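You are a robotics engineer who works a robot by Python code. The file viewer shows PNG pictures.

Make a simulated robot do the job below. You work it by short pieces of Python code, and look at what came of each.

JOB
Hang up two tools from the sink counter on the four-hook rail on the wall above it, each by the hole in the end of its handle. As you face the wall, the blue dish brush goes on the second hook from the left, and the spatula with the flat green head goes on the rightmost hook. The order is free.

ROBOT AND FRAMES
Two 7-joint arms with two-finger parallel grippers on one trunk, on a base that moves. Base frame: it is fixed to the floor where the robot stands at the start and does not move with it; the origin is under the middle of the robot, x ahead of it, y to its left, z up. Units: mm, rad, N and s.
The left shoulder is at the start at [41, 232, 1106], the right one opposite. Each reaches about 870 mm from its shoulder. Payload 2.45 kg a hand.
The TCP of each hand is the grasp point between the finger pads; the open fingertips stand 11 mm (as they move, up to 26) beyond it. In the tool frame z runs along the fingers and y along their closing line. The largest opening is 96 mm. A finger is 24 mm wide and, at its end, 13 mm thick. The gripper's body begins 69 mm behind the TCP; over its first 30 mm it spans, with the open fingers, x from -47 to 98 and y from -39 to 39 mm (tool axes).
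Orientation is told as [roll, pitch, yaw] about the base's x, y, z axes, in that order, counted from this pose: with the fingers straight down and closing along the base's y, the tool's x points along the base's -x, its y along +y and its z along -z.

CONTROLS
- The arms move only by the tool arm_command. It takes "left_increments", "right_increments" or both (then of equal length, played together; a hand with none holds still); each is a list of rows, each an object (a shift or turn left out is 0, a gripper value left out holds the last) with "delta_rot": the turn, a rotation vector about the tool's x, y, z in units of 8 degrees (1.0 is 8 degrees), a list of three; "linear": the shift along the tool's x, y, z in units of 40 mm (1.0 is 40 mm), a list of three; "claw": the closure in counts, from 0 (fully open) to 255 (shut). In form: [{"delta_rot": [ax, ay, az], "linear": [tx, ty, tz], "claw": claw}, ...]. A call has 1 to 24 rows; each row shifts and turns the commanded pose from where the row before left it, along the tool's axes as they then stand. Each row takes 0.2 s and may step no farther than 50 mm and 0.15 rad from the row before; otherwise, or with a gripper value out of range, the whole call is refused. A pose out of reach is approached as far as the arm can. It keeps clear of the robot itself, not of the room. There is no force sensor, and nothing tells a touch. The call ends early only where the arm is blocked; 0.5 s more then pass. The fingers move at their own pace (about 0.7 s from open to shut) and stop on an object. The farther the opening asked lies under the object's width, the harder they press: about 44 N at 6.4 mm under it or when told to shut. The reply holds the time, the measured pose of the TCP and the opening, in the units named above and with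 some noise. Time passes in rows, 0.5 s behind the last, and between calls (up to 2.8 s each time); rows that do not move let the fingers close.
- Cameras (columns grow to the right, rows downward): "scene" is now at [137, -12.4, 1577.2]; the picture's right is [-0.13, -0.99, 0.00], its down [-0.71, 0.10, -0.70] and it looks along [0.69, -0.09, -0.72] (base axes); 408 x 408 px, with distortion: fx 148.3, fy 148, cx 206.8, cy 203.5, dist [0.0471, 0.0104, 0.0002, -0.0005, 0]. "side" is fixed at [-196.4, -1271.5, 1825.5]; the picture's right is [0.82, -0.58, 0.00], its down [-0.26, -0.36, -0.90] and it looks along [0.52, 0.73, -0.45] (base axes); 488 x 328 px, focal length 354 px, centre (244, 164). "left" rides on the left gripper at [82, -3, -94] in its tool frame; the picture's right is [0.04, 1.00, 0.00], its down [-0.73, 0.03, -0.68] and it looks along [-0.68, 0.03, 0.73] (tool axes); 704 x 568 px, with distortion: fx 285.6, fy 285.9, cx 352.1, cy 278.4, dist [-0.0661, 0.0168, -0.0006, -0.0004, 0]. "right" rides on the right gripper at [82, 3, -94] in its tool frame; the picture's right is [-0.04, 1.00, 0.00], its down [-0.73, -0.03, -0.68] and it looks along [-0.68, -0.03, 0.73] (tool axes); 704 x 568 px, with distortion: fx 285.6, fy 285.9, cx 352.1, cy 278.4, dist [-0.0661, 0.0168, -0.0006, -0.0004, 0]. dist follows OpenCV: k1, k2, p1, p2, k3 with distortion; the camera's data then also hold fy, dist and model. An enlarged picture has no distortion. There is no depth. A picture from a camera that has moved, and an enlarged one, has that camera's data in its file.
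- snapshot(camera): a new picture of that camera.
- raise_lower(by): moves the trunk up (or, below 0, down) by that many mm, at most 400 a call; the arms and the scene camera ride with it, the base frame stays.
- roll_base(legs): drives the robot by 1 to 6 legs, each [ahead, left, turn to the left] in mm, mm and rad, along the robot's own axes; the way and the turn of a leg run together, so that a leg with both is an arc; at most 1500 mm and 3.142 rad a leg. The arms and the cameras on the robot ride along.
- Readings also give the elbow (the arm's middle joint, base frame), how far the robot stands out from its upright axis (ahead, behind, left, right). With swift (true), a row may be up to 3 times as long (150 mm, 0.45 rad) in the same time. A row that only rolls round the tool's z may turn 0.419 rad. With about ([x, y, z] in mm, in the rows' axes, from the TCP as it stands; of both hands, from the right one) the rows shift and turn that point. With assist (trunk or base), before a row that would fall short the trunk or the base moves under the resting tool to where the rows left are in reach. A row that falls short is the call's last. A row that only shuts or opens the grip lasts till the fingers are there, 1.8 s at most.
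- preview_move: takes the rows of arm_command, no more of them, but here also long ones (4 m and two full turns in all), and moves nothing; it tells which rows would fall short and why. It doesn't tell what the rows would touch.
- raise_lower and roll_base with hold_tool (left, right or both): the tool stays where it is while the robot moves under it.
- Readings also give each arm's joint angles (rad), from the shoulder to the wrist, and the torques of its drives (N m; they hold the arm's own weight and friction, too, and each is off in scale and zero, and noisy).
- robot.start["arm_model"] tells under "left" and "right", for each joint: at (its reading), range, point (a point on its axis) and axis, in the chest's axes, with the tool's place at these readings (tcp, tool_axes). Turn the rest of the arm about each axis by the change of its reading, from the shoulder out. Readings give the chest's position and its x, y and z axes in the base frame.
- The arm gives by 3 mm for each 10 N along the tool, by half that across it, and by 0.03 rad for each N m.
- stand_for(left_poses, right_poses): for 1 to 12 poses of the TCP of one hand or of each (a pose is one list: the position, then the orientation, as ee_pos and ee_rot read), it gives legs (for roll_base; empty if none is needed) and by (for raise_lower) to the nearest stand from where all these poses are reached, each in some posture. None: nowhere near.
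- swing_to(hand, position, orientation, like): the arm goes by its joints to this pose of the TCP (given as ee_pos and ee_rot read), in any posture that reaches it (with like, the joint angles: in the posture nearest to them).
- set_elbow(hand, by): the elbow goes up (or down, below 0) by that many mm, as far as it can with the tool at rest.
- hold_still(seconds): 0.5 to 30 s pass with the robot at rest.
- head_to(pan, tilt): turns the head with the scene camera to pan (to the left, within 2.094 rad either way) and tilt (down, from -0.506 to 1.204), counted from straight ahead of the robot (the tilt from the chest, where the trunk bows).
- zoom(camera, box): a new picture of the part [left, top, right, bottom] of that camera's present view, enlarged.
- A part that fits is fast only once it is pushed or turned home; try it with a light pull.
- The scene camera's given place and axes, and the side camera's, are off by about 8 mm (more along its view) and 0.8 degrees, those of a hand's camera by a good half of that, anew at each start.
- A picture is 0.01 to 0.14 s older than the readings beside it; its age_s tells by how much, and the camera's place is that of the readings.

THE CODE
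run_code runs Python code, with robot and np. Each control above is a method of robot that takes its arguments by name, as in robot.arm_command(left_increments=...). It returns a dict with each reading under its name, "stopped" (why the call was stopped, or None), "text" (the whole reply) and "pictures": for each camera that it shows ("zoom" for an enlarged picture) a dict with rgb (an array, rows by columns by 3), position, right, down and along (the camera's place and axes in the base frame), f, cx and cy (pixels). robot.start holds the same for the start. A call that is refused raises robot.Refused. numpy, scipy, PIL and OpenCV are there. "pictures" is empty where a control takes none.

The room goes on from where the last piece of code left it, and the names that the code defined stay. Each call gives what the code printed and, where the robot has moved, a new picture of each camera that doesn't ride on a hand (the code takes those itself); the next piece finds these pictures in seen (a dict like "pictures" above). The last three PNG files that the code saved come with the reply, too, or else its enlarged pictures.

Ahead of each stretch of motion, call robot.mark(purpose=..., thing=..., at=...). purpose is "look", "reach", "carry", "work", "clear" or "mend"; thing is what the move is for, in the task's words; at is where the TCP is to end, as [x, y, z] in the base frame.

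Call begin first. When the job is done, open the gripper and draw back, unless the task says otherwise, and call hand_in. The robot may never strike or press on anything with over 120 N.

Request:
begin()

```text
The code runs in /workdir/runs/start0.
t: 0.0
left_ee_pos: [494.4, 180.8, 998.6]
left_ee_rot: [0.0, 0.001, 0.003]
left_finger_gap: 96.1
left_joint angles: [1.55, 0.675, -1.108, 1.782, 1.555, -1.967, 1.084]
left_joint torques: [19.51, 1.14, 7.46, 0.44, 0.03, 0.1, -0.01]
left_elbow: [324.8, 425.1, 1084.1]
right_ee_pos: [385.5, -235.3, 997.4]
right_ee_rot: [0.001, 0.003, 0.0]
right_finger_gap: 96.1
right_joint angles: [1.421, 0.941, -0.929, 2.197, -1.433, 2.011, -1.902]
right_joint torques: [13.43, 2.85, 7.9, -1.88, 0.18, 0.17, 0.0]
right_elbow: [260.3, -496.7, 1065.8]
trunk travel left (down, up): [-275.0, 292.0]
robot x, y, heading: [-1.2, -1.8, -0.001]
stands out: [545.0, 275.0, 503.0, 572.0]
chest position: [25.4, -1.1, 1106.0]
chest axes: [[0.9947, 0.0, -0.1029], [0.0, 1.0, 0.0005], [0.1029, -0.0005, 0.9947]]
head pan, tilt: [-0.133, 0.796]
at 0 s; pictures: scene, side
```

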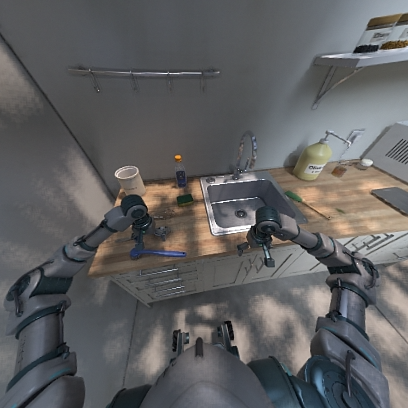

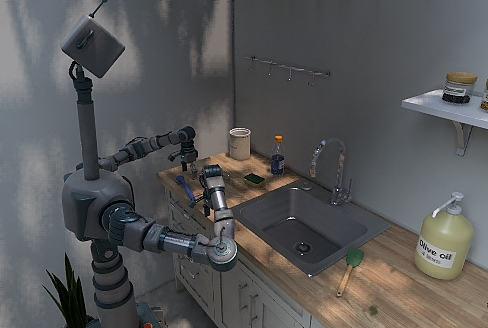

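```python
from PIL import Image
import json
print(robot.start.keys())
print(robot.start['arm_model'])
for k,p in robot.start['pictures'].items():
    print(k,{a:b for a,b in p.items() if a!='rgb'})
def save(p,name): Image.fromarray(p['rgb']).save(name)
Z={}
def zm(name,cam,box):
    r=robot.zoom(camera=cam,box=box)
    p=r['pictures']['zoom']; Z[name]=p
    save(p,name+'.png')
    print(name,p['rgb'].shape,{a:b for a,b in p.items() if a!='rgb'})
    return p
zm('s_rail','scene',[60,40,230,120])
zm('s_brush','scene',[110,200,210,280])
zm('s_spat','scene',[270,160,360,240])
```

```text
dict_keys(['stopped', 'text', 't', 'left_ee_pos', 'left_ee_rot', 'left_finger_gap', 'left_joint angles', 'left_joint torques', 'left_elbow', 'right_ee_pos', 'right_ee_rot', 'right_finger_gap', 'right_joint angles', 'right_joint torques', 'right_elbow', 'trunk travel left (down, up)', 'robot x, y, heading', 'stands out', 'chest position', 'chest axes', 'head pan, tilt', 'pictures', 'arm_model'])
{'left': {'at': [1.55055, 0.67457, -1.10811, 1.78285, 1.55491, -1.96768, 1.08367], 'range': [[-1.15192, 2.96706], [-0.40143, 2.56563], [-2.56563, 2.56563], [0.03491, 2.51327], [-2.86234, 2.86234], [-2.00713, 2.00713], [-3.00197, 3.00197]], 'point': [[15.1, 161.9, 0.8], [15.1, 232.9, 0.8], [95.5, 297.2, -0.5], [300.3, 426.0, 9.7], [366.6, 357.5, 55.8], [450.3, 182.1, 148.5], [456.2, 182.1, 93.8]], 'axis': [[0.0, -1.0, 0.0005], [0.016, 0.0005, 0.9999], [-0.7809, -0.6245, 0.0128], [0.2644, -0.349, -0.899], [-0.3889, 0.8145, -0.4305], [-0.8782, -0.469, -0.0939], [-0.1064, 0.0002, 0.9943]], 'slides': [False, False, False, False, False, False, False], 'tcp': [472.3, 182.0, -56.9], 'tool_axes': [[-0.9943, -0.001, -0.1064], [-0.0009, 1.0, -0.0003], [0.1064, -0.0002, -0.9943]]}, 'right': {'at': [1.41983, 0.94021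, -0.92869, 2.1965, -1.43222, 2.0101, -1.90258], 'range': [[-1.15192, 2.96706], [-0.40143, 2.56563], [-2.56563, 2.56563], [0.03491, 2.51327], [-2.86234, 2.86234], [-2.00713, 2.00713], [-3.00197, 3.00197]], 'point': [[15.1, -160.9, 1.0], [15.0, -231.9, 1.0], [75.1, -315.0, -7.8], [237.3, -494.7, -13.3], [289.8, -419.4, 39.5], [343.2, -235.0, 137.2], [349.1, -235.1, 82.5]], 'axis': [[0.0, -1.0, 0.0005], [-0.1461, -0.0005, -0.9893], [0.5832, -0.8078, -0.0857], [-0.3616, -0.3527, 0.8631], [0.248, 0.856, 0.4536], [-0.9401, 0.3257, -0.1006], [0.1062, -0.0007, -0.9943]], 'slides': [False, False, False, False, False, False, False], 'tcp': [365.2, -235.2, -68.2], 'tool_axes': [[-0.9943, 0.0, -0.1062], [0.0, 1.0, -0.0007], [0.1062, -0.0007, -0.9943]]}}
scene {'position': array([ 137. ,  -12.4, 1577.2]), 'right': array([-1.327e-01, -9.912e-01,  1.000e-04]), 'down': array([-0.7106,  0.0951, -0.6971]), 'along': array([ 0.691 , -0.0926, -0.7169]), 'f': 148.3, 'cx': 206.8, 'cy': 203.5, 'fy': 148.0, 'dist': array([ 0.0471,  0.0104,  0.0002, -0.0005,  0.    ]), 'model': 'radial', 'age_s': 0.031}
right {'position': array([ 304.6, -232.1, 1091.5]), 'right': array([4.070e-02, 9.992e-01, 1.000e-04]), 'down': array([ 0.7336, -0.0299,  0.6789]), 'along': array([ 0.6784, -0.0276, -0.7343]), 'f': 285.6, 'cx': 352.1, 'cy': 278.4, 'fy': 285.9, 'dist': array([-0.0661,  0.0168, -0.0006, -0.0004,  0.    ]), 'model': 'radial', 'age_s': 0.024}
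left {'position': array([ 412.5,  177. , 1092.4]), 'right': array([-4.070e-02,  9.992e-01,  4.000e-04]), 'down': array([0.7339, 0.0296, 0.6786]), 'along': array([ 0.678 ,  0.028 , -0.7345]), 'f': 285.6, 'cx': 352.1, 'cy': 278.4, 'fy': 285.9, 'dist': array([-0.0661,  0.0168, -0.0006, -0.0004,  0.    ]), 'model': 'radial', 'age_s': 0.025}
side {'position': array([ -196.4, -1271.5,  1825.5]), 'right': array([ 0.8163, -0.5776,  0.    ]), 'down': array([-0.2571, -0.3634, -0.8955]), 'along': array([ 0.5172,  0.731 , -0.4452]), 'f': 354.1, 'cx': 244.0, 'cy': 164.0, 'age_s': 0.02}
s_rail (408, 408, 3) {'position': array([ 137. ,  -12.4, 1577.2]), 'right': array([-1.327e-01, -9.912e-01,  1.000e-04]), 'down': array([-0.7106,  0.0951, -0.6971]), 'along': array([ 0.691 , -0.0926, -0.7169]), 'f': 377.5, 'cx': 349.6, 'cy': 499.8, 'age_s': 0.031}
s_brush (408, 408, 3) {'position': array([ 137. ,  -12.4, 1577.2]), 'right': array([-1.327e-01, -9.912e-01,  1.000e-04]), 'down': array([-0.7106,  0.0951, -0.6971]), 'along': array([ 0.691 , -0.0926, -0.7169]), 'f': 618.1, 'cx': 394.7, 'cy': 53.5, 'age_s': 0.031}
s_spat (408, 408, 3) {'position': array([ 137. ,  -12.4, 1577.2]), 'right': array([-1.327e-01, -9.912e-01,  1.000e-04]), 'down': array([-0.7106,  0.0951, -0.6971]), 'along': array([ 0.691 , -0.0926, -0.7169]), 'f': 729.1, 'cx': -307.2, 'cy': 221.0, 'age_s': 0.031}
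at 0 s; pictures: s_rail.png, s_brush.png, s_spat.png
```

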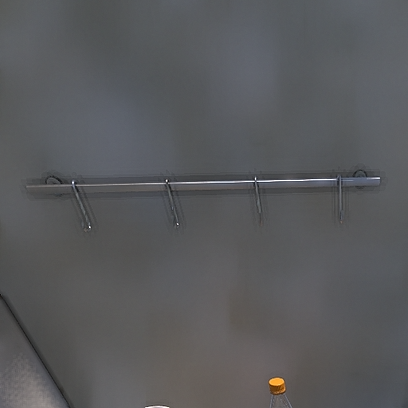

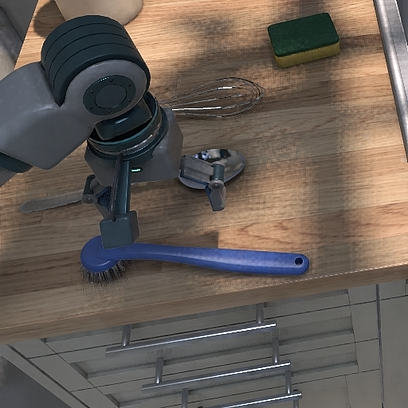

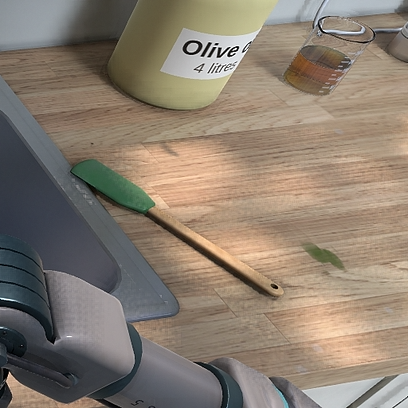

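```python
zm('d_rail','side',[240,40,340,100])
zm('d_brush','side',[160,140,260,220])
zm('d_spat','side',[310,235,400,305])
```

```text
d_rail (328, 488, 3) {'position': array([ -196.4, -1271.5,  1825.5]), 'right': array([ 0.8163, -0.5776,  0.    ]), 'down': array([-0.2571, -0.3634, -0.8955]), 'along': array([ 0.5172,  0.731 , -0.4452]), 'f': 1728.1, 'cx': 19.5, 'cy': 622.7, 'age_s': 0.02}
d_brush (328, 488, 3) {'position': array([ -196.4, -1271.5,  1825.5]), 'right': array([ 0.8163, -0.5776,  0.    ]), 'down': array([-0.2571, -0.3634, -0.8955]), 'along': array([ 0.5172,  0.731 , -0.4452]), 'f': 1451.9, 'cx': 383.4, 'cy': 98.4, 'age_s': 0.02}
d_spat (328, 488, 3) {'position': array([ -196.4, -1271.5,  1825.5]), 'right': array([ 0.8163, -0.5776,  0.    ]), 'down': array([-0.2571, -0.3634, -0.8955]), 'along': array([ 0.5172,  0.731 , -0.4452]), 'f': 1659.3, 'cx': -276.1, 'cy': -332.7, 'age_s': 0.02}
at 0 s; pictures: d_rail.png, d_brush.png, d_spat.png
```

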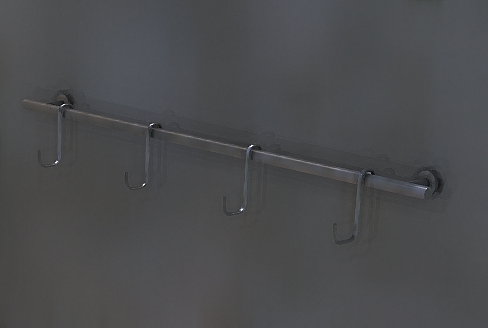

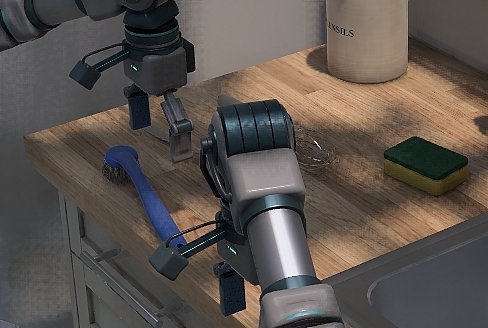

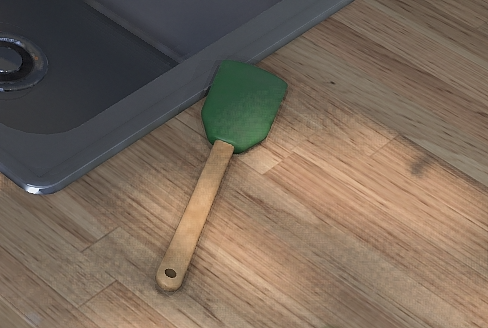

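```python
for c in ['left','right']:
    p=robot.snapshot(camera=c)['pictures'][c]; Z[c+'0']=p; save(p,c+'0.png')
```

```text
at 0 s; pictures: left0.png, right0.png
```

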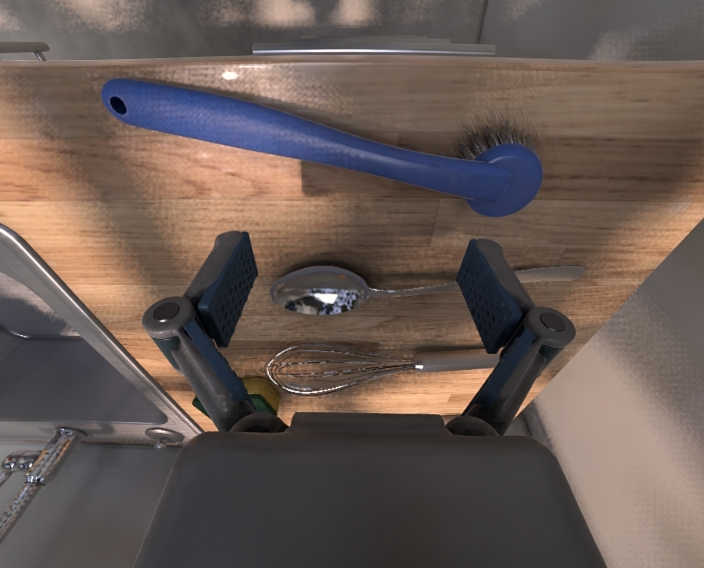

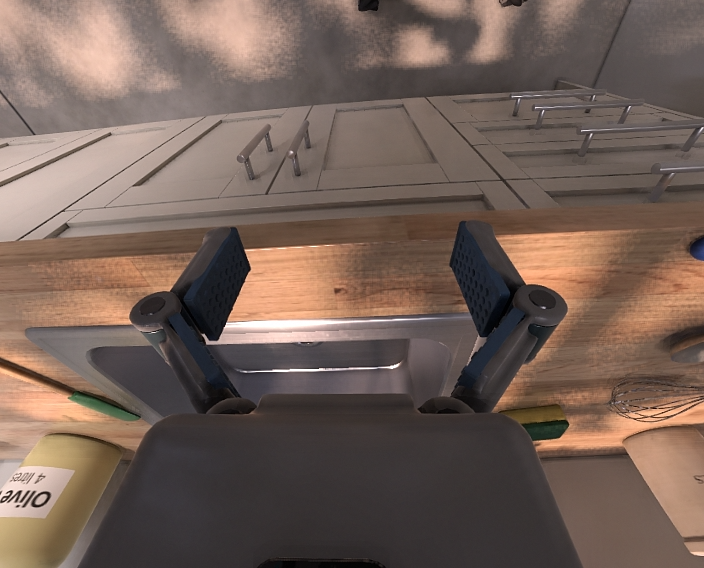

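```python
import cv2
from scipy.spatial.transform import Rotation as Ro
np.set_printoptions(precision=3,suppress=True,linewidth=150)
def ray(p,u,v):
    fy=p.get('fy',p['f'])
    if 'dist' in p:
        K=np.array([[p['f'],0,p['cx']],[0,fy,p['cy']],[0,0,1]])
        x,y=cv2.undistortPointsIter(np.array([[[u,v]]],float),K,np.array(p['dist']),None,None,(3,100,1e-9))[0,0]
    else:
        x,y=(u-p['cx'])/p['f'],(v-p['cy'])/fy
    d=x*np.array(p['right'])+y*np.array(p['down'])+np.array(p['along'])
    return np.array(p['position'],float),d/np.linalg.norm(d)
def proj(p,P):
    d=np.array(P,float)-p['position']
    c=np.array([d@p['right'],d@p['down'],d@p['along']])
    fy=p.get('fy',p['f'])
    K=np.array([[p['f'],0,p['cx']],[0,fy,p['cy']],[0,0,1]])
    return cv2.projectPoints(c[None],np.zeros(3),np.zeros(3),K,np.array(p.get('dist',np.zeros(5))))[0][0,0]
def tri(*obs):
    A=np.zeros((3,3));b=np.zeros(3);rs=[]
    for p,u,v in obs:
        o,d=ray(p,u,v);M=np.eye(3)-np.outer(d,d);A+=M;b+=M@o;rs.append((o,M))
    P=np.linalg.solve(A,b)
    return P,[round(float(np.linalg.norm(M@(P-o))),1) for o,M in rs]
def onz(p,u,v,z):
    o,d=ray(p,u,v);return o+d*(z-o[2])/d[2]
def onpl(p,u,v,P,n):
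    o,d=ray(p,u,v);return o+d*((np.array(P)-o)@n)/(d@n)
print('brush hole',tri((Z['s_brush'],299,261),(Z['left0'],117,104)))
print('brush head',tri((Z['s_brush'],98,252),(Z['left0'],505,180),(Z['d_brush'],122,156)))
print('spat hole',tri((Z['s_spat'],275,286),(Z['d_spat'],170,273)))
print('spat neck',tri((Z['s_spat'],152,209),(Z['d_spat'],224,142)))
for n,a,b in [('h1top',(73,181),(63,105)),('h2top',(167,179),(152,125)),('h3top',(256,177),(251,146)),('h4top',(339,176),(364,171)),('h1bend',(89,228),(57,163)),('h2bend',(178,224),(144,185)),('h3bend',(261,222),(242,211)),('h4bend',(341,220),(353,239)),('lend',(26,188),(24,102)),('rend',(380,181),(427,193))]:
    print(n,tri((Z['s_rail'],*a),(Z['d_rail'],*b)))
zm('s_h2','scene',[118,64,152,98])
zm('s_h4','scene',[186,64,220,98])
zm('d_h4','side',[295,64,335,94])
```

```text
brush hole (array([452.632,  52.687, 928.317]), [6.7, 6.7])
brush head (array([487.302, 273.694, 924.658]), [13.1, 6.3, 7.2])
spat hole (array([ 569.687, -748.235,  917.348]), [7.7, 7.7])
spat neck (array([ 708.316, -681.037,  915.542]), [7.1, 7.1])
h1top (array([ 993.568,  327.483, 1490.554]), [7.7, 7.7])
h2top (array([1002.824,  181.097, 1489.952]), [8.0, 8.0])
h3top (array([1010.114,   33.326, 1490.388]), [7.7, 7.7])
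h4top (array([1020.705, -112.971, 1489.156]), [7.5, 7.5])
h1bend (array([ 989.143,  330.835, 1427.248]), [8.4, 8.4])
h2bend (array([ 995.299,  181.227, 1428.341]), [8.6, 8.6])
h3bend (array([1005.331,   35.128, 1426.539]), [8.4, 8.4])
h4bend (array([1012.884, -114.534, 1426.082]), [7.5, 7.5])
lend (array([ 994.388,  404.092, 1482.889]), [7.5, 7.5])
rend (array([1025.306, -189.117, 1481.26 ]), [7.1, 7.1])
s_h2 (408, 408, 3) {'position': array([ 137. ,  -12.4, 1577.2]), 'right': array([-0.133, -0.991,  0.   ]), 'down': array([-0.711,  0.095, -0.697]), 'along': array([ 0.691, -0.093, -0.717]), 'f': 1838.8, 'cx': 1053.2, 'cy': 1655.1, 'age_s': 0.031}
s_h4 (408, 408, 3) {'position': array([ 137. ,  -12.4, 1577.2]), 'right': array([-0.133, -0.991,  0.   ]), 'down': array([-0.711,  0.095, -0.697]), 'along': array([ 0.691, -0.093, -0.717]), 'f': 1825.2, 'cx': 248.5, 'cy': 1661.5, 'age_s': 0.031}
d_h4 (328, 488, 3) {'position': array([ -196.4, -1271.5,  1825.5]), 'right': array([ 0.816, -0.578,  0.   ]), 'down': array([-0.257, -0.363, -0.895]), 'along': array([ 0.517,  0.731, -0.445]), 'f': 3871.7, 'cx': -532.3, 'cy': 1093.3, 'age_s': 0.02}
at 0 s; pictures: s_h2.png, s_h4.png, d_h4.png
```

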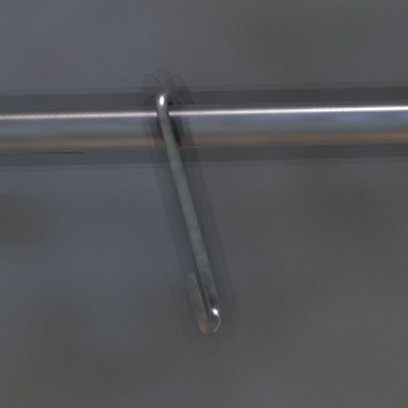

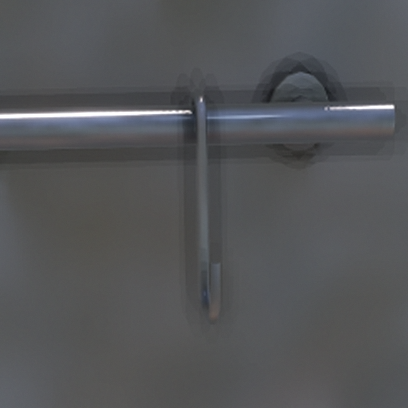

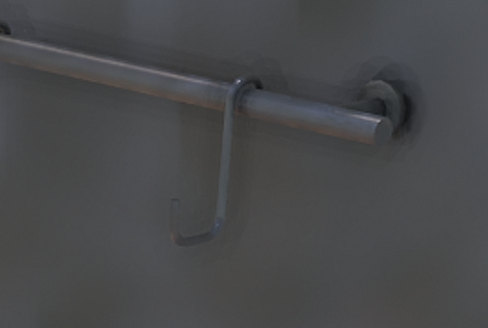

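```python
def zavg(name,cam,box,n=6,gain=1.0,up=2,gamma=1.0):
    ims=[]
    for i in range(n):
        p=robot.zoom(camera=cam,box=box)['pictures']['zoom']; ims.append(p['rgb'].astype(float))
    im=np.mean(ims,0)
    q=dict(p); 
    if up!=1:
        im=cv2.resize(im,None,fx=up,fy=up,interpolation=cv2.INTER_CUBIC)
        q['f']=p['f']*up; q['cx']=(p['cx']+.5)*up-.5; q['cy']=(p['cy']+.5)*up-.5
    q['raw']=im
    im=255*np.clip(im*gain/255,0,1)**gamma
    q['rgb']=np.clip(im,0,255).astype(np.uint8); Z[name]=q; save(q,name+'.png')
    print(name,q['rgb'].shape,q['f'],q['cx'],q['cy'])
    return q
zavg('d_h34','side',[270,55,351,109],gain=2.2)
zavg('d_h12','side',[235,48,316,102],gain=2.2)
zavg('s_h12','scene',[82,50,150,118],gain=1.8)
```

```text
d_h34 (656, 976, 3) 4267.0 -312.7 1316.5
d_h12 (656, 976, 3) 4267.0 108.9 1400.9
s_h12 (816, 816, 3) 1861.8 1486.1 1827.5
at 0 s; pictures: d_h34.png, d_h12.png, s_h12.png
```

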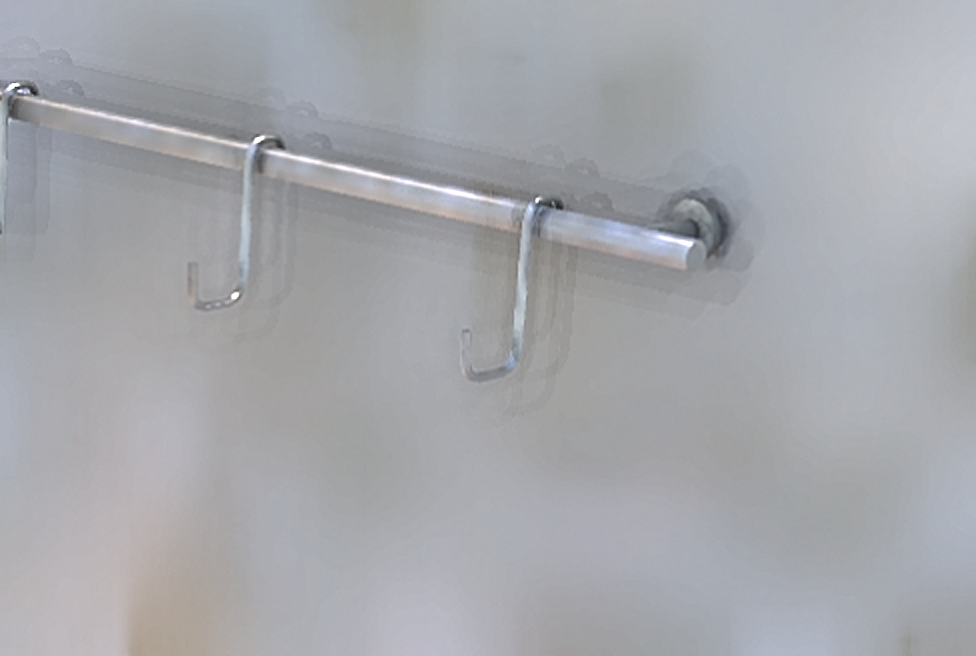

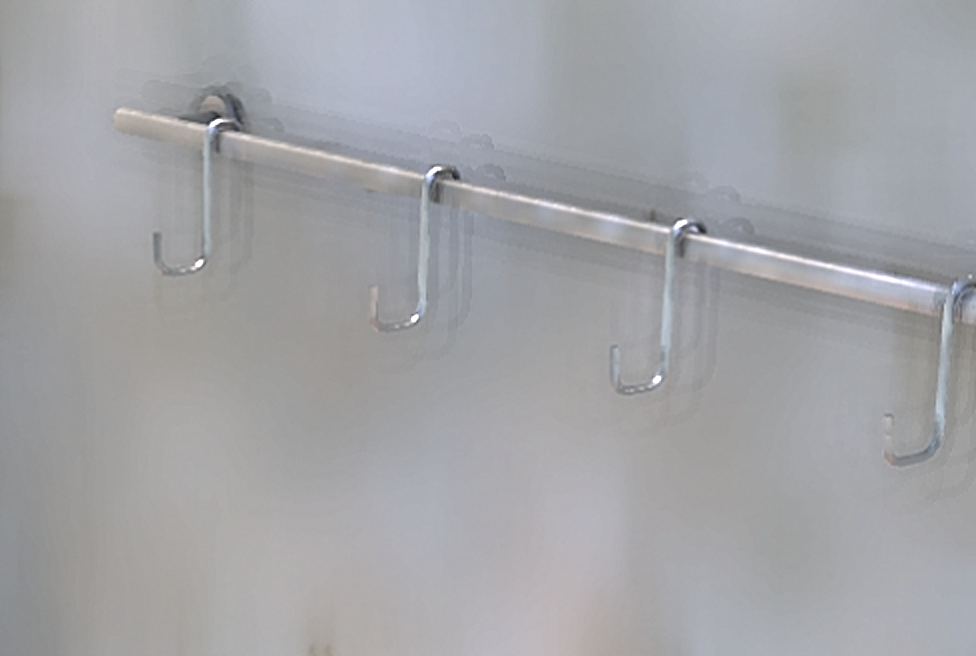

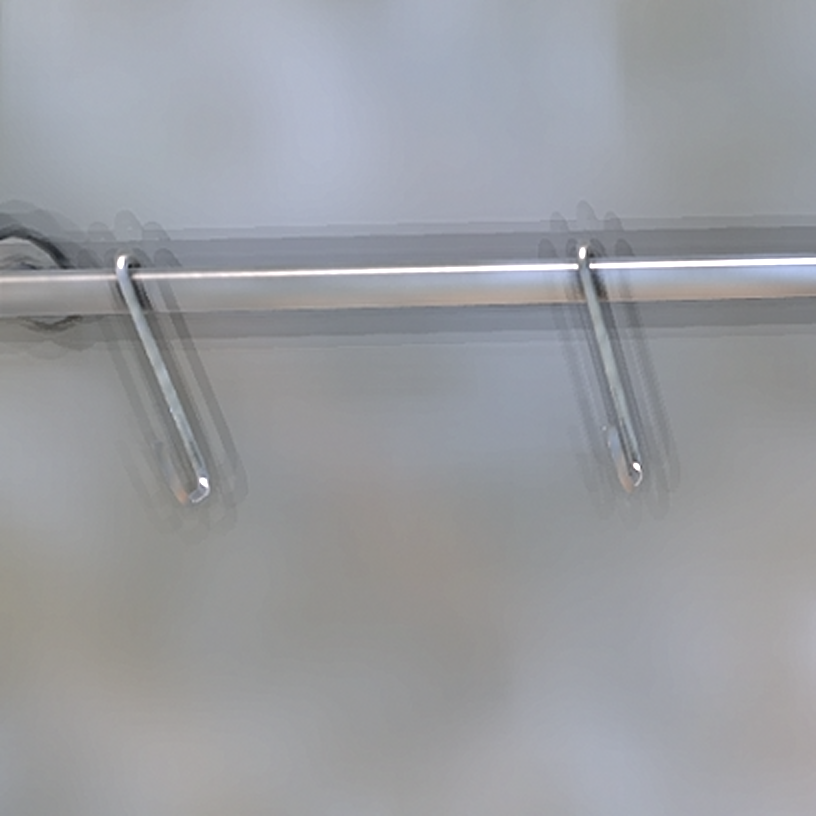

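```python
zavg('s_base','scene',[130,270,280,408],n=3,gain=1.6)
zavg('l_hole','left',[70,50,190,150],n=3,up=1)
zavg('d_all','side',[0,150,260,328],n=3,gain=1.8)
```

```text
s_base (816, 816, 3) 825.0 417.5 -290.5
l_hole (570, 704, 3) 1467.4 1553.9 1248.9
d_all (656, 976, 3) 1305.0 899.7 52.1
at 0 s; pictures: s_base.png, l_hole.png, d_all.png
```

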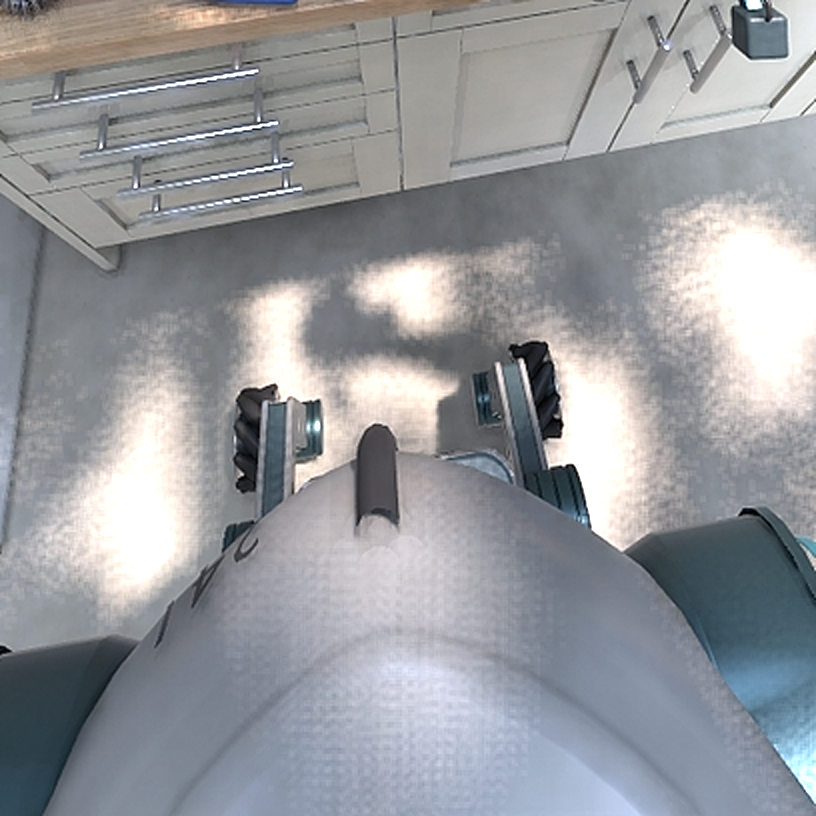

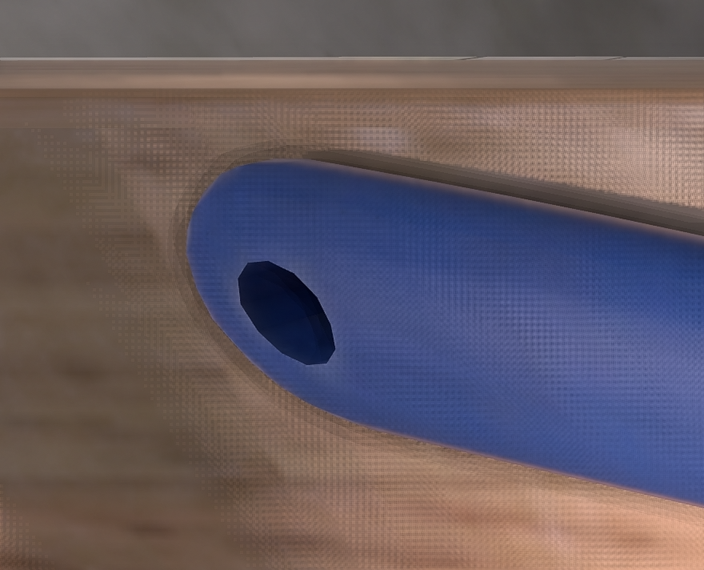

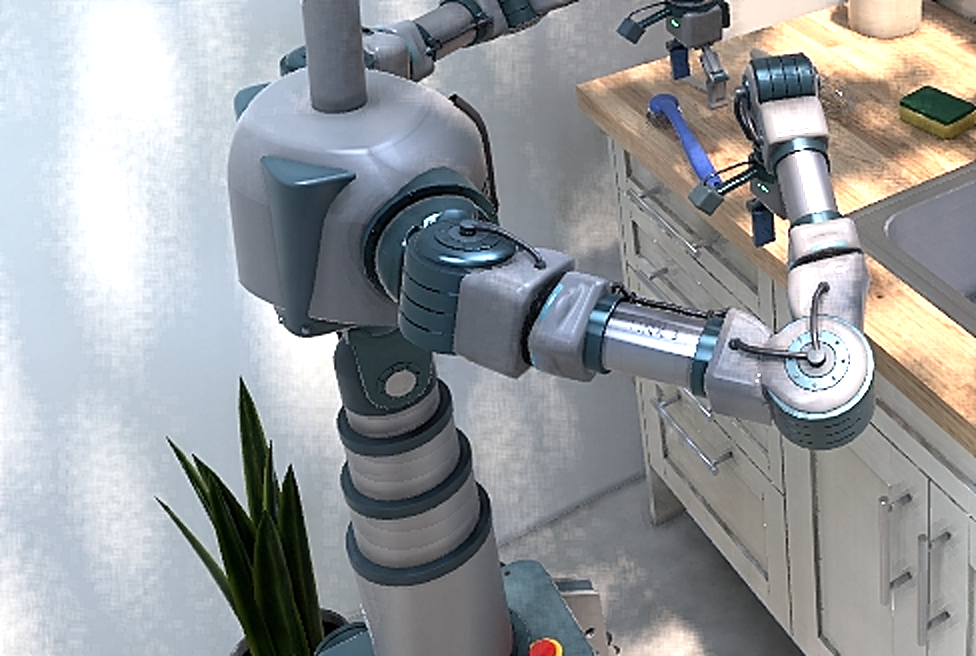

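```python
print('wheel L',onz(Z['s_base'],255,385,75),'wheel R',onz(Z['s_base'],532,342,75))
print('handle top left end',tri((Z['s_base'],35,107),(Z['right0'],700,168)))
for z in (905,910,915,920):
    print(z,'edge',onz(Z['left0'],60,62,z),onz(Z['left0'],690,64,z),onz(Z['right0'],20,256,z),onz(Z['right0'],680,226,z))
print('low handle',tri((Z['s_base'],140,217),(Z['right0'],608,92)),tri((Z['s_base'],302,190),(Z['right0'],510,97)))
print('2nd handle',tri((Z['s_base'],120,193),(Z['right0'],643,102)),tri((Z['s_base'],294,164),(Z['right0'],532,109)))
print('door handle',tri((Z['s_base'],668,45),(Z['right0'],293,153)),tri((Z['s_base'],637,100),(Z['right0'],308,123)))
R0=np.diag([-1.,1,-1])
def rot2R(r): return Ro.from_euler('xyz',r).as_matrix()@R0
def R2rot(R): return Ro.from_matrix(R@R0.T).as_euler('xyz')
def Rz(a): return Ro.from_rotvec([0,0,a]).as_matrix()
def Ry(a): return Ro.from_rotvec([0,a,0]).as_matrix()
def Rx(a): return Ro.from_rotvec([a,0,0]).as_matrix()
d2r=np.pi/180
# camera-up pose: tool z pointing ahead & down by 'dn' degrees, heading 'yaw'
def Rcu(yaw,dn):
    z=np.array([np.cos(dn*d2r),0,-np.sin(dn*d2r)]); x=np.array([np.sin(dn*d2r),0,np.cos(dn*d2r)])
    return Rz(yaw*d2r)@np.column_stack([x,np.cross(z,x),z])
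for dn in (70,55,40,25,0,-30):
    for hand,y in (('left',178),('right',-118)):
        P=[list([890,y,1460])+list(R2rot(Rcu(3,dn)))]
        r=robot.stand_for(**{hand+'_poses':P})
        print(dn,hand,r['text'] if r else r)
```

```text
wheel L [294.847 198.171  75.   ] wheel R [ 290.409 -201.184   75.   ]
handle top left end (array([504.609, 360.231, 626.071]), [2.7, 2.7])
905 edge [431.568  18.336 905.   ] [418.327 363.146 905.   ] [ 438.519 -529.792  905.   ] [430.666  26.855 905.   ]
910 edge [431.059  22.57  910.   ] [418.171 358.18  910.   ] [ 434.929 -521.811  910.   ] [427.286  19.912 910.   ]
915 edge [430.55   26.803 915.   ] [418.016 353.213 915.   ] [ 431.339 -513.83   915.   ] [423.906  12.97  915.   ]
920 edge [430.042  31.036 920.   ] [417.86  348.247 920.   ] [ 427.748 -505.849  920.   ] [420.527   6.027 920.   ]
low handle (array([425.716, 283.163, 438.967]), [7.7, 7.7]) (array([433.642,  90.36 , 424.783]), [6.7, 6.7])
2nd handle (array([427.59 , 283.721, 531.002]), [8.8, 8.8]) (array([435.808,  90.02 , 522.225]), [7.0, 7.0])
door handle (array([ 421.518, -301.268,  765.605]), [8.6, 8.6]) (array([ 426.116, -302.666,  609.082]), [6.6, 6.6])
70 left legs: [[225.0, 75.0, 0.0], [0.0, 0.0, -1.571]]
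by: 200.0
70 right legs: [[225.0, 0.0, 0.0], [0.0, 0.0, 1.571]]
by: 200.0
55 left legs: [[150.0, 0.0, 0.0], [0.0, 0.0, -1.047]]
by: 200.0
55 right legs: [[150.0, 0.0, 0.0], [0.0, 0.0, 1.047]]
by: 200.0
40 left legs: [[75.0, 0.0, 0.0], [0.0, 0.0, -1.047]]
by: 200.0
40 right legs: [[75.0, 0.0, 0.0], [0.0, 0.0, 1.047]]
by: 200.0
25 left legs: [[150.0, 0.0, 0.0], [0.0, 0.0, -0.262]]
by: 200.0
25 right legs: [[150.0, 75.0, 0.0], [0.0, 0.0, 0.262]]
by: 200.0
solution.py:74: UserWarning: Gimbal lock detected. Setting third angle to zero since it is not possible to uniquely determine all angles.
0 left legs: [[150.0, 0.0, 0.0], [0.0, 0.0, -0.262]]
by: 100.0
0 right legs: [[150.0, 0.0, 0.0], [0.0, 0.0, 0.262]]
by: 100.0
-30 left legs: [[150.0, 0.0, 0.0], [0.0, 0.0, -0.262]]
by: 0.0
-30 right legs: [[150.0, 75.0, 0.0], [0.0, 0.0, 0.262]]
by: 0.0
at 0 s; pictures: scene, side
```

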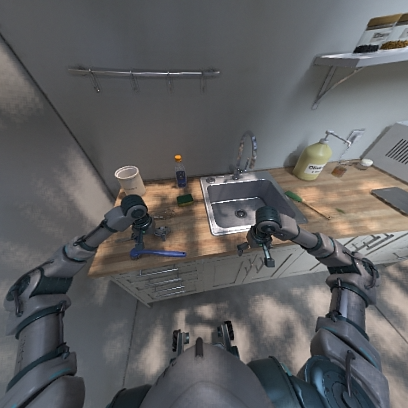

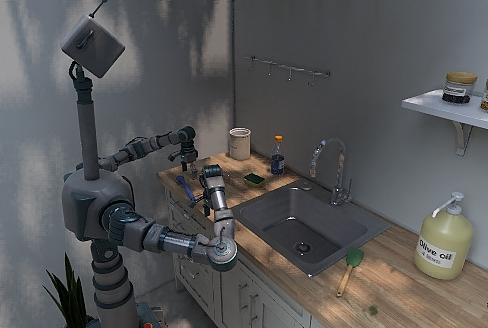

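```python
rs=[robot.snapshot(camera='left') for i in range(8)]
print(rs[0].keys()); print(rs[0]['text'])
for r in rs: print(r['pictures']['left']['position'],r['pictures']['left']['along'],r.get('left_ee_pos'),r.get('left_ee_rot'))
zavg('l_padA','left',[170,220,290,360],n=3,up=1,gain=2)
zavg('l_padB','left',[430,225,550,365],n=3,up=1,gain=2)
```

```text
dict_keys(['stopped', 'text', 'taken', 'pictures'])
taken
[ 412.5  177.  1092.4] [ 0.678  0.028 -0.735] None None
[ 412.5  177.  1092.4] [ 0.678  0.028 -0.735] None None
[ 412.5  177.  1092.4] [ 0.678  0.028 -0.735] None None
[ 412.5  177.  1092.4] [ 0.678  0.028 -0.735] None None
[ 412.5  177.  1092.4] [ 0.678  0.028 -0.735] None None
[ 412.5  177.  1092.4] [ 0.678  0.028 -0.735] None None
[ 412.5  177.  1092.4] [ 0.678  0.028 -0.735] None None
[ 412.5  177.  1092.4] [ 0.678  0.028 -0.735] None None
l_padA (570, 704, 3) 1129.8 846.3 236.7
l_padB (570, 704, 3) 1124.3 -206.3 216.2
at 0 s; pictures: l_padA.png, l_padB.png
```

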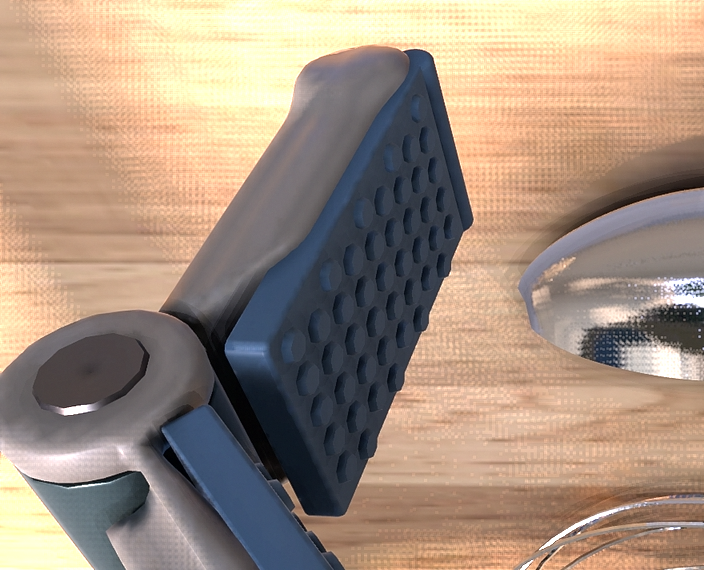

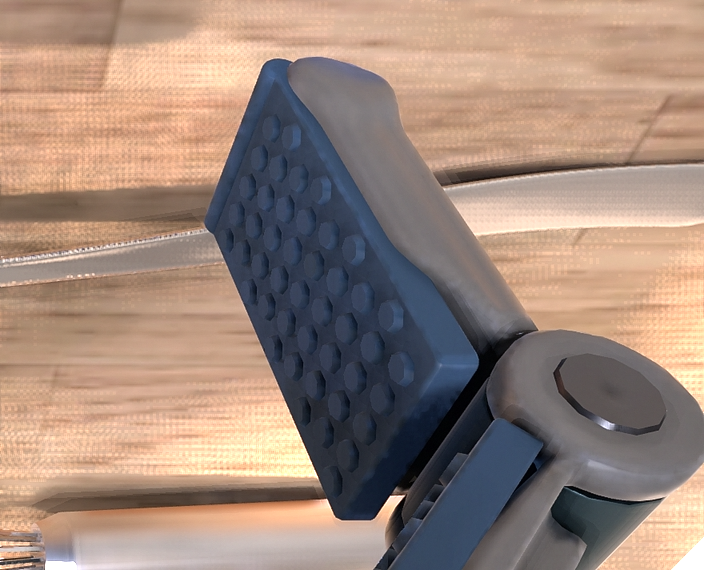

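```python
S=robot.start
def pose(r,h): return np.array(r[h+'_ee_pos'],float),rot2R(r[h+'_ee_rot'])
pL,RL=pose(S,'left')
for nm,pts,ys in (('l_padA',[(428,52),(472,227),(343,515),(264,352)],-48),('l_padB',[(267,61),(205,226),(336,518),(441,364)],48)):
    for u,v in pts:
        print(nm,RL.T@(onpl(Z[nm],u,v,pL+RL[:,1]*ys,RL[:,1])-pL))
for a,b in zip([(428,52),(472,227),(343,515),(264,352)],[(267,61),(205,226),(336,518),(441,364)]):
    print(RL.T@ray(Z['l_padA'],*a)[1],RL.T@ray(Z['l_padB'],*b)[1])
for h in ('left','right'):
    p,R=pose(S,h); c=Z[h+'0']
    print(h,R.T@(c['position']-p),R.T@c['right'],R.T@c['down'],R.T@c['along'])
AM=S['arm_model']
def fk(h,q,full=False):
    m=AM[h]; R=np.eye(3); t=np.zeros(3); pts=[];axs=[]
    for i in range(7):
        a=np.array(m['axis'][i]); a=a/np.linalg.norm(a); p=np.array(m['point'][i])
        pts.append(R@p+t); axs.append(R@a)
        Ri=cv2.Rodrigues(a*(q[i]-m['at'][i]))[0]
        t=t+R@(p-Ri@p); R=R@Ri
    T=R@np.array(m['tcp'])+t; Rt=R@np.array(m['tool_axes']).T
    return (T,Rt,np.array(pts),np.array(axs)) if full else (T,Rt)
Cp=np.array(S['chest position']); CR=np.array(S['chest axes']).T
for h in ('left','right'):
    T,Rt=fk(h,S[h+'_joint angles']); print(Cp+CR@T,CR@Rt)
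    for q4 in (0.035,0.2,0.4,0.6,0.8):
        q=np.array(S[h+'_joint angles']);q[3]=q4
        T,Rt,pts,axs=fk(h,q,True); print(q4,np.linalg.norm(pts[5]-pts[1]),np.linalg.norm(T-pts[5]))
zavg('r_padA','right',[165,215,285,355],n=3,up=1,gain=2)
zavg('r_padB','right',[425,210,545,350],n=3,up=1,gain=2)
```

```text
l_padA [  8.942 -48.     14.049]
l_padA [-17.706 -48.     13.964]
l_padA [-12.418 -48.    -32.657]
l_padA [ 11.346 -48.    -32.968]
l_padB [16.616 48.     2.605]
l_padB [-6.346 48.     2.048]
l_padB [ -3.777  48.    -38.567]
l_padB [ 17.786  48.    -38.806]
[-0.531 -0.323  0.783] [-0.514  0.405  0.757]
[-0.65  -0.29   0.702] [-0.631  0.368  0.683]
[-0.781 -0.368  0.505] [-0.751  0.451  0.483]
[-0.684 -0.431  0.588] [-0.649  0.521  0.555]
left [ 82.005  -3.554 -93.718] [ 0.038  0.999 -0.   ] [-0.733  0.027 -0.679] [-0.679  0.026  0.734]
right [ 81.182   3.294 -93.854] [-0.041  0.999  0.001] [-0.732 -0.029 -0.681] [-0.681 -0.028  0.732]
[ 489.531  181.106 1000.665] [[-1.    -0.002  0.003]
 [-0.002  1.    -0.001]
 [-0.003 -0.001 -1.   ]]
0.035 660.9054340194373 206.57485326616765
0.2 662.718050232134 206.57485326616762
0.4 658.8820166221527 206.57485326616765
0.6 648.4733202212029 206.57485326616768
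0.8 631.5964869775966 206.57485326616765
[ 381.713 -236.729 1000.767] [[-1.     0.001  0.005]
 [ 0.001  1.    -0.002]
 [-0.005 -0.002 -1.   ]]
0.035 660.9594138945396 206.57492587601757
0.2 662.778000711468 206.5749258760176
0.4 658.9485673301632 206.5749258760176
0.6 648.5457093983164 206.57492587601763
0.8 631.6738894020011 206.57492587601755
r_padA (570, 704, 3) 1129.1 866.2 257.3
r_padB (570, 704, 3) 1125.7 -185.5 277.6
at 0 s; pictures: r_padA.png, r_padB.png
```

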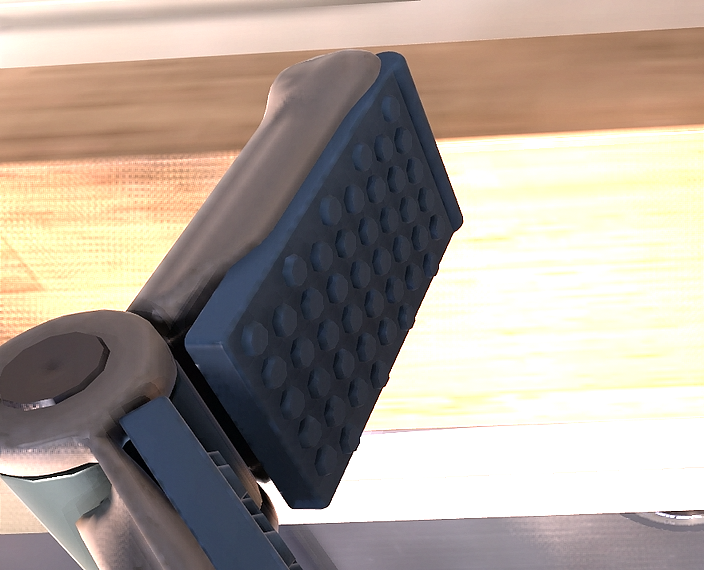

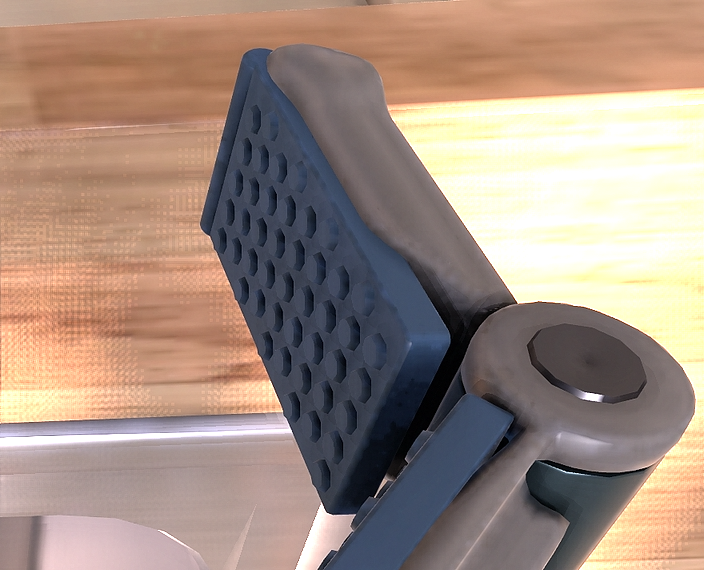

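```python
from scipy.optimize import least_squares
# nominal mounts (tool frame)
def ortho(M):
    U,_,Vt=np.linalg.svd(M); return U@Vt
def camR(p): return ortho(np.column_stack([p['right'],p['down'],p['along']]))
NOM={}
for h in ('left','right'):
    p,R=pose(S,h); c=Z[h+'0']; NOM[h]=(R.T@(c['position']-p),R.T@camR(c))
    print(NOM[h])
def nrm(p,u,v):
    o,d=ray(p,u,v); c=np.array([d@p['right'],d@p['down'],d@p['along']]); return c[:2]/c[2]
padobs={'left':[[nrm(Z['l_padA'],*a) for a in [(429,51),(473,227),(344,516),(265,352),(91,372)]],[nrm(Z['l_padB'],*a) for a in [(266,60),(204,226),(335,519),(440,364),(610,392)]]],
 'right':[[nrm(Z['r_padA'],*a) for a in [(402,54),(464,224),(327,509),(222,346),(52,371)]],[nrm(Z['r_padB'],*a) for a in [(246,50),(200,229),(329,514),(410,343),(588,362)]]]}
def padres(mt,g,h):
    t,R=mt; out=[]
    w1,w2,z1,z2,px,py,pz=g
    for s,obs in zip((-1,1),padobs[h]):
        for P,o in zip([(w1,48.05*s,z1),(-w1,48.05*s,z1),(-w2,48.05*s,z2),(w2,48.05*s,z2),(px,py*s,pz)],obs):
            c=R.T@(np.array(P)-t); out+=list((c[:2]/c[2]-o)/0.002)
    return out
def mount(h,x): return NOM[h][0]+x[:3],cv2.Rodrigues(np.array(x[3:6],float))[0]@NOM[h][1]
def res(x):
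    out=[]
    for i,h in enumerate(('left','right')):
        xx=x[6*i:6*i+6]; out+=padres(mount(h,xx),x[12:],h)+list(xx[:3]/3)+list(xx[3:]/0.006)
    out+=[(x[14]-10.5)/1.0]
    return np.array(out)
sol=least_squares(res,np.r_[np.zeros(12),12,12,10,-35,15,60,-40]); print(sol.x,np.abs(sol.fun).max())
print(np.sqrt(np.diag(np.linalg.inv(sol.jac.T@sol.jac))))
MX={'left':sol.x[:6],'right':sol.x[6:12]}; G0=sol.x[12:]
# hook profile
wa=3*d2r; n=np.array([np.cos(wa),np.sin(wa),0]); e=np.array([-n[1],n[0],0])
P4=np.array([1012.9,-114.5,1426])
for nm,u,v in [('tip',466,329),('tipmid',466,350),('bend1',467,369),('bend2',474,378),('flat',492,375),('b3',508,369),('b4',516,356),('stem',527,225),('top',545,200)]:
    P=onpl(Z['d_h34'],u,v,P4,e); print(nm,(P-P4)@n,P[2])
P3=np.array([1005.3,35.1,1426])
for nm,u,v in [('tip',193,262),('tipmid',193,280),('bend1',194,297),('bend2',200,306),('flat',217,304),('b3',233,298),('b4',242,285),('stem',251,160),('top',268,138)]:
    P=onpl(Z['d_h34'],u,v,P3,e); print(nm,(P-P3)@n,P[2])
```

```text
(array([ 82.005,  -3.554, -93.718]), array([[ 0.038, -0.733, -0.679],
       [ 0.999,  0.027,  0.026],
       [-0.   , -0.679,  0.734]]))
(array([ 81.182,   3.294, -93.854]), array([[-0.041, -0.732, -0.681],
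       [ 0.999, -0.029, -0.028],
       [ 0.001, -0.681,  0.732]]))
[ -4.357  -1.653   1.435   0.006   0.025   0.003  -6.931   1.841  -0.252   0.006   0.021  -0.006  12.016  11.164  10.369 -32.344  12.904  59.241
 -36.341] 4.142961852171767
[0.299 0.5   0.96  0.003 0.004 0.003 0.301 0.492 0.956 0.003 0.004 0.003 0.107 0.102 0.907 0.916 1.175 1.099 1.397]
tip -27.777425056920972 1438.0501338338527
tipmid -26.804279586634443 1429.8597519068344
bend1 -25.348143693903314 1422.3253366984088
bend2 -20.91536921653888 1418.1638818871243
flat -10.690230042749603 1417.7464040744505
b3 -1.7068135902713897 1418.6964431663123
b4 2.2968731479024074 1423.1427136123775
stem 2.0807061172983876 1473.409927688019
top 11.18726749510795 1481.6667331109381
tip -26.411568222426396 1437.074786740118
tipmid -25.87102333530088 1429.7062143831272
bend1 -24.784783069957523 1422.6369936993228
bend2 -21.061104039734296 1418.428017530975
flat -11.30163025757517 1417.8400888938513
b3 -2.1946477001586904 1418.99565997279
b4 2.6239360117488566 1423.6498139240698
stem 3.6551893567245575 1474.1783206295954
top 12.740988515930878 1481.8689851567528
at 0 s; pictures: none, as the robot has not moved
```

```python
def circ(P):
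    P=np.array(P); A=np.c_[2*P[:,0],2*P[:,1],np.ones(len(P))]; s=np.linalg.lstsq(A,(P[:,:2]**2).sum(1),rcond=None)[0]
    r=np.sqrt(s[2]+s[0]**2+s[1]**2); return s[:2],2*r,np.round(np.linalg.norm(P[:,:2]-s[:2],axis=1)-r,2)
hb=[(246,263),(267,261),(291,272),(315,295),(331,322),(335,349),(327,364),(306,365),(281,351),(256,326),(241,299),(238,276)]
print(circ([onz(Z['l_hole'],u,v,925) for u,v in hb]))
for u,v in [(188,245),(400,175),(400,438),(700,237),(700,503)]: print(onz(Z['l_hole'],u,v,918))
zavg('d_sp2','side',[320,260,365,302],n=4,up=2)
zavg('s_sp2','scene',[280,172,348,240],n=4,up=2)
zavg('s_br2','scene',[125,220,193,288],n=4,up=2)
```

```text
(array([447.704,  54.65 ]), np.float64(8.364388947670028), array([ 0.27,  0.19, -0.01, -0.28, -0.27,  0.02,  0.33,  0.25, -0.15, -0.34, -0.18,  0.11]))
[443.595  42.856 918.   ]
[436.988  66.621 918.   ]
[460.341  55.358 918.   ]
[440.863  93.785 918.   ]
[465.584  85.171 918.   ]
d_sp2 (656, 976, 3) 5531.0 -1049.9 -1498.9
s_sp2 (816, 816, 3) 1798.8 -848.9 378.7
s_br2 (816, 816, 3) 1805.2 980.5 -197.9
at 0 s; pictures: d_sp2.png, s_sp2.png, s_br2.png
```

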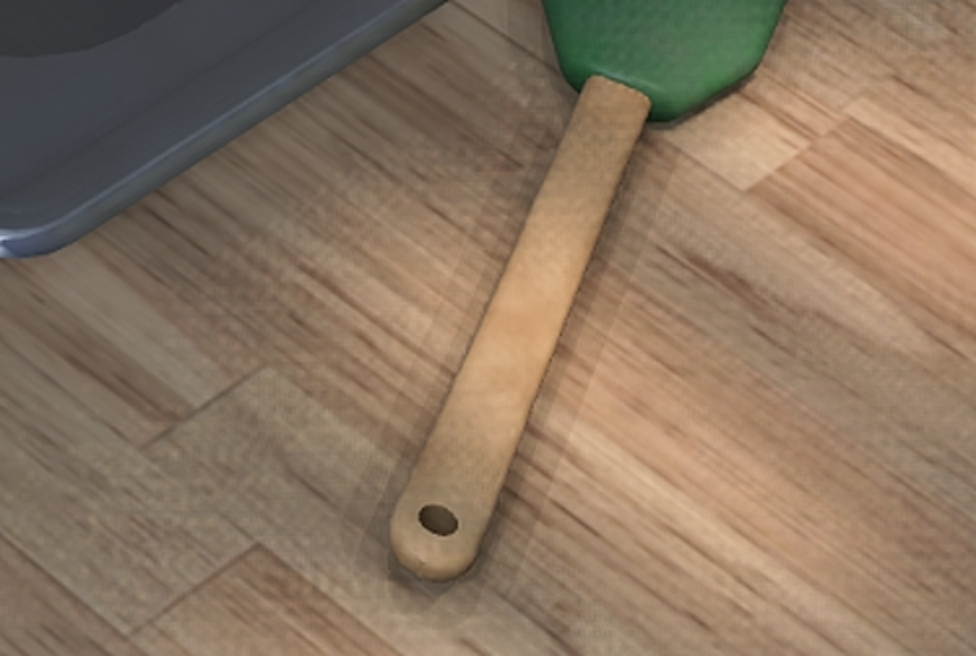

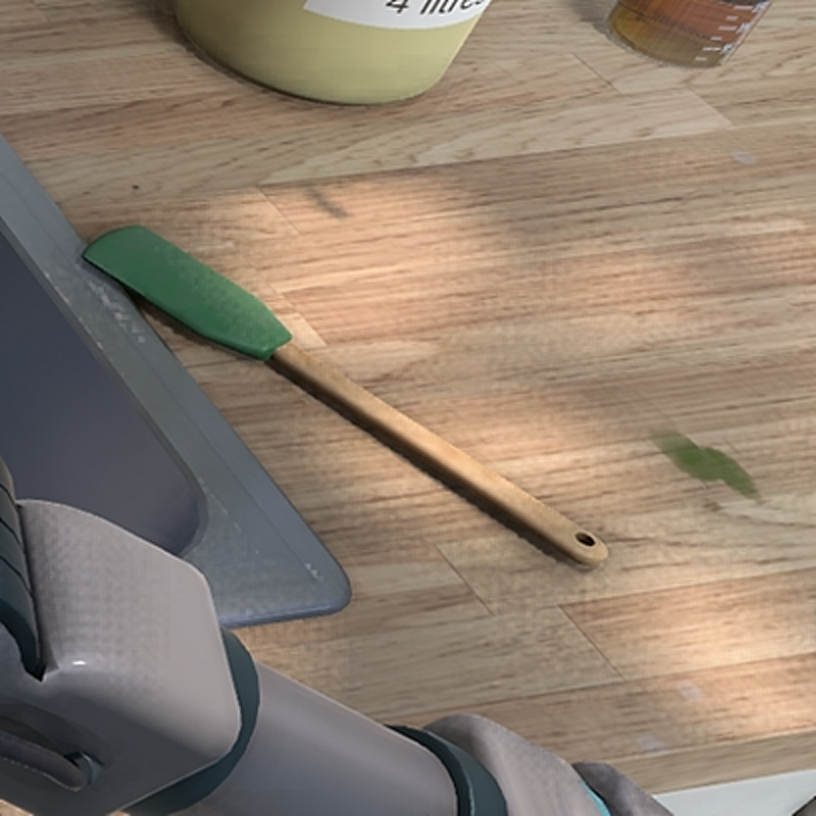

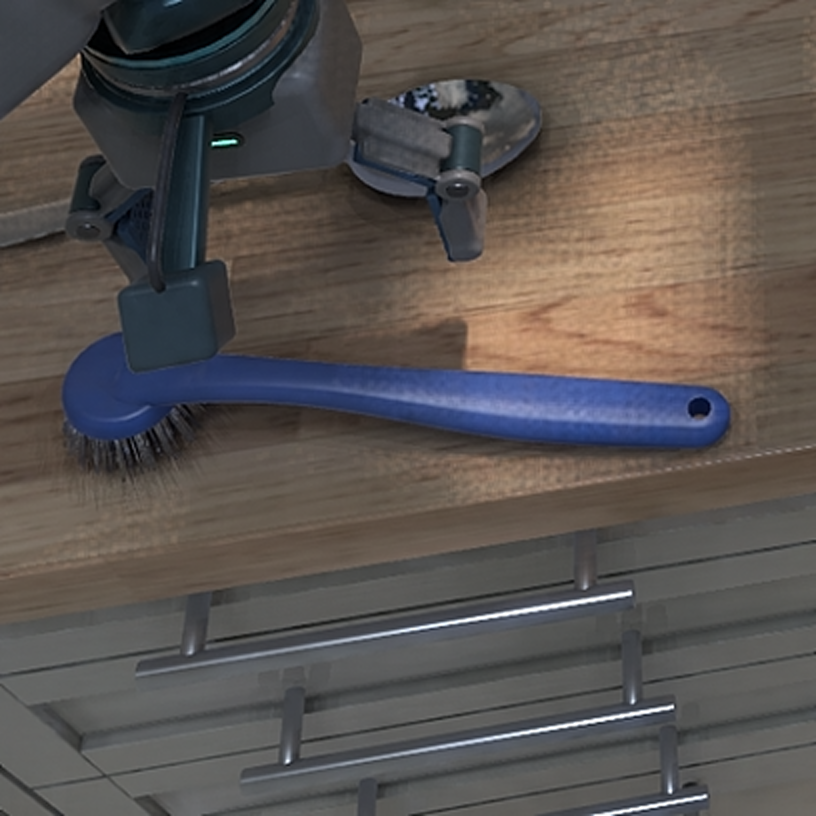

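```python
def rows_from(p0,R0_,poses,claws=None):
    rows=[];p,R=np.array(p0,float),R0_
    for i,(pn,Rn) in enumerate(poses):
        row={'linear':[float(a) for a in R.T@(pn-p)/40],'delta_rot':[float(a) for a in Ro.from_matrix(R.T@Rn).as_rotvec()/(8*d2r)]}
        if claws is not None and claws[i] is not None: row['claw']=int(claws[i])
        rows.append(row);p,R=np.array(pn,float),Rn
    return rows
for X in (820,850,870,890,910,940):
    r=robot.preview_move(left_increments=rows_from(pL,RL,[(np.array([700,200,1100.]),Rcu(180+90,70)),(np.array([740,200,1100.]),Rcu(0,45)),(np.array([X,200,1106.]),Rcu(0,0))]))
    print(X,r['text'])
print(r.keys())
```

```text
820 left hand would fall short: row 1, 2 (row 1: the arm is stretched; short by 29.0 mm and 0.192 rad; another posture of the arm reaches the last pose; with assist the robot looks for a place from which the rows are in reach)
850 left hand would fall short: row 1, 2 (row 1: the arm is stretched; short by 29.0 mm and 0.192 rad; another posture of the arm reaches the last pose; with assist the robot looks for a place from which the rows are in reach)
870 left hand would fall short: row 1, 2 (row 1: the arm is stretched; short by 29.0 mm and 0.192 rad; another posture of the arm reaches the last pose; with assist the robot looks for a place from which the rows are in reach)
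890 left hand would fall short: row 1, 2 (row 1: the arm is stretched; short by 29.0 mm and 0.192 rad; another posture of the arm reaches the last pose; with assist the robot looks for a place from which the rows are in reach)
910 left hand would fall short: row 1, 2 (row 1: the arm is stretched; short by 29.0 mm and 0.192 rad; another posture of the arm reaches the last pose; with assist the robot looks for a place from which the rows are in reach)
940 left hand would fall short: row 1, 2, 3 (row 1: the arm is stretched; short by 29.0 mm and 0.192 rad; the last pose is in reach with the trunk moved by -200.0 mm; with assist the robot looks for a place from which the rows are in reach)
dict_keys(['stopped', 'text', 'left hand would fall short', 'pictures'])
at 0 s; pictures: scene, side
```

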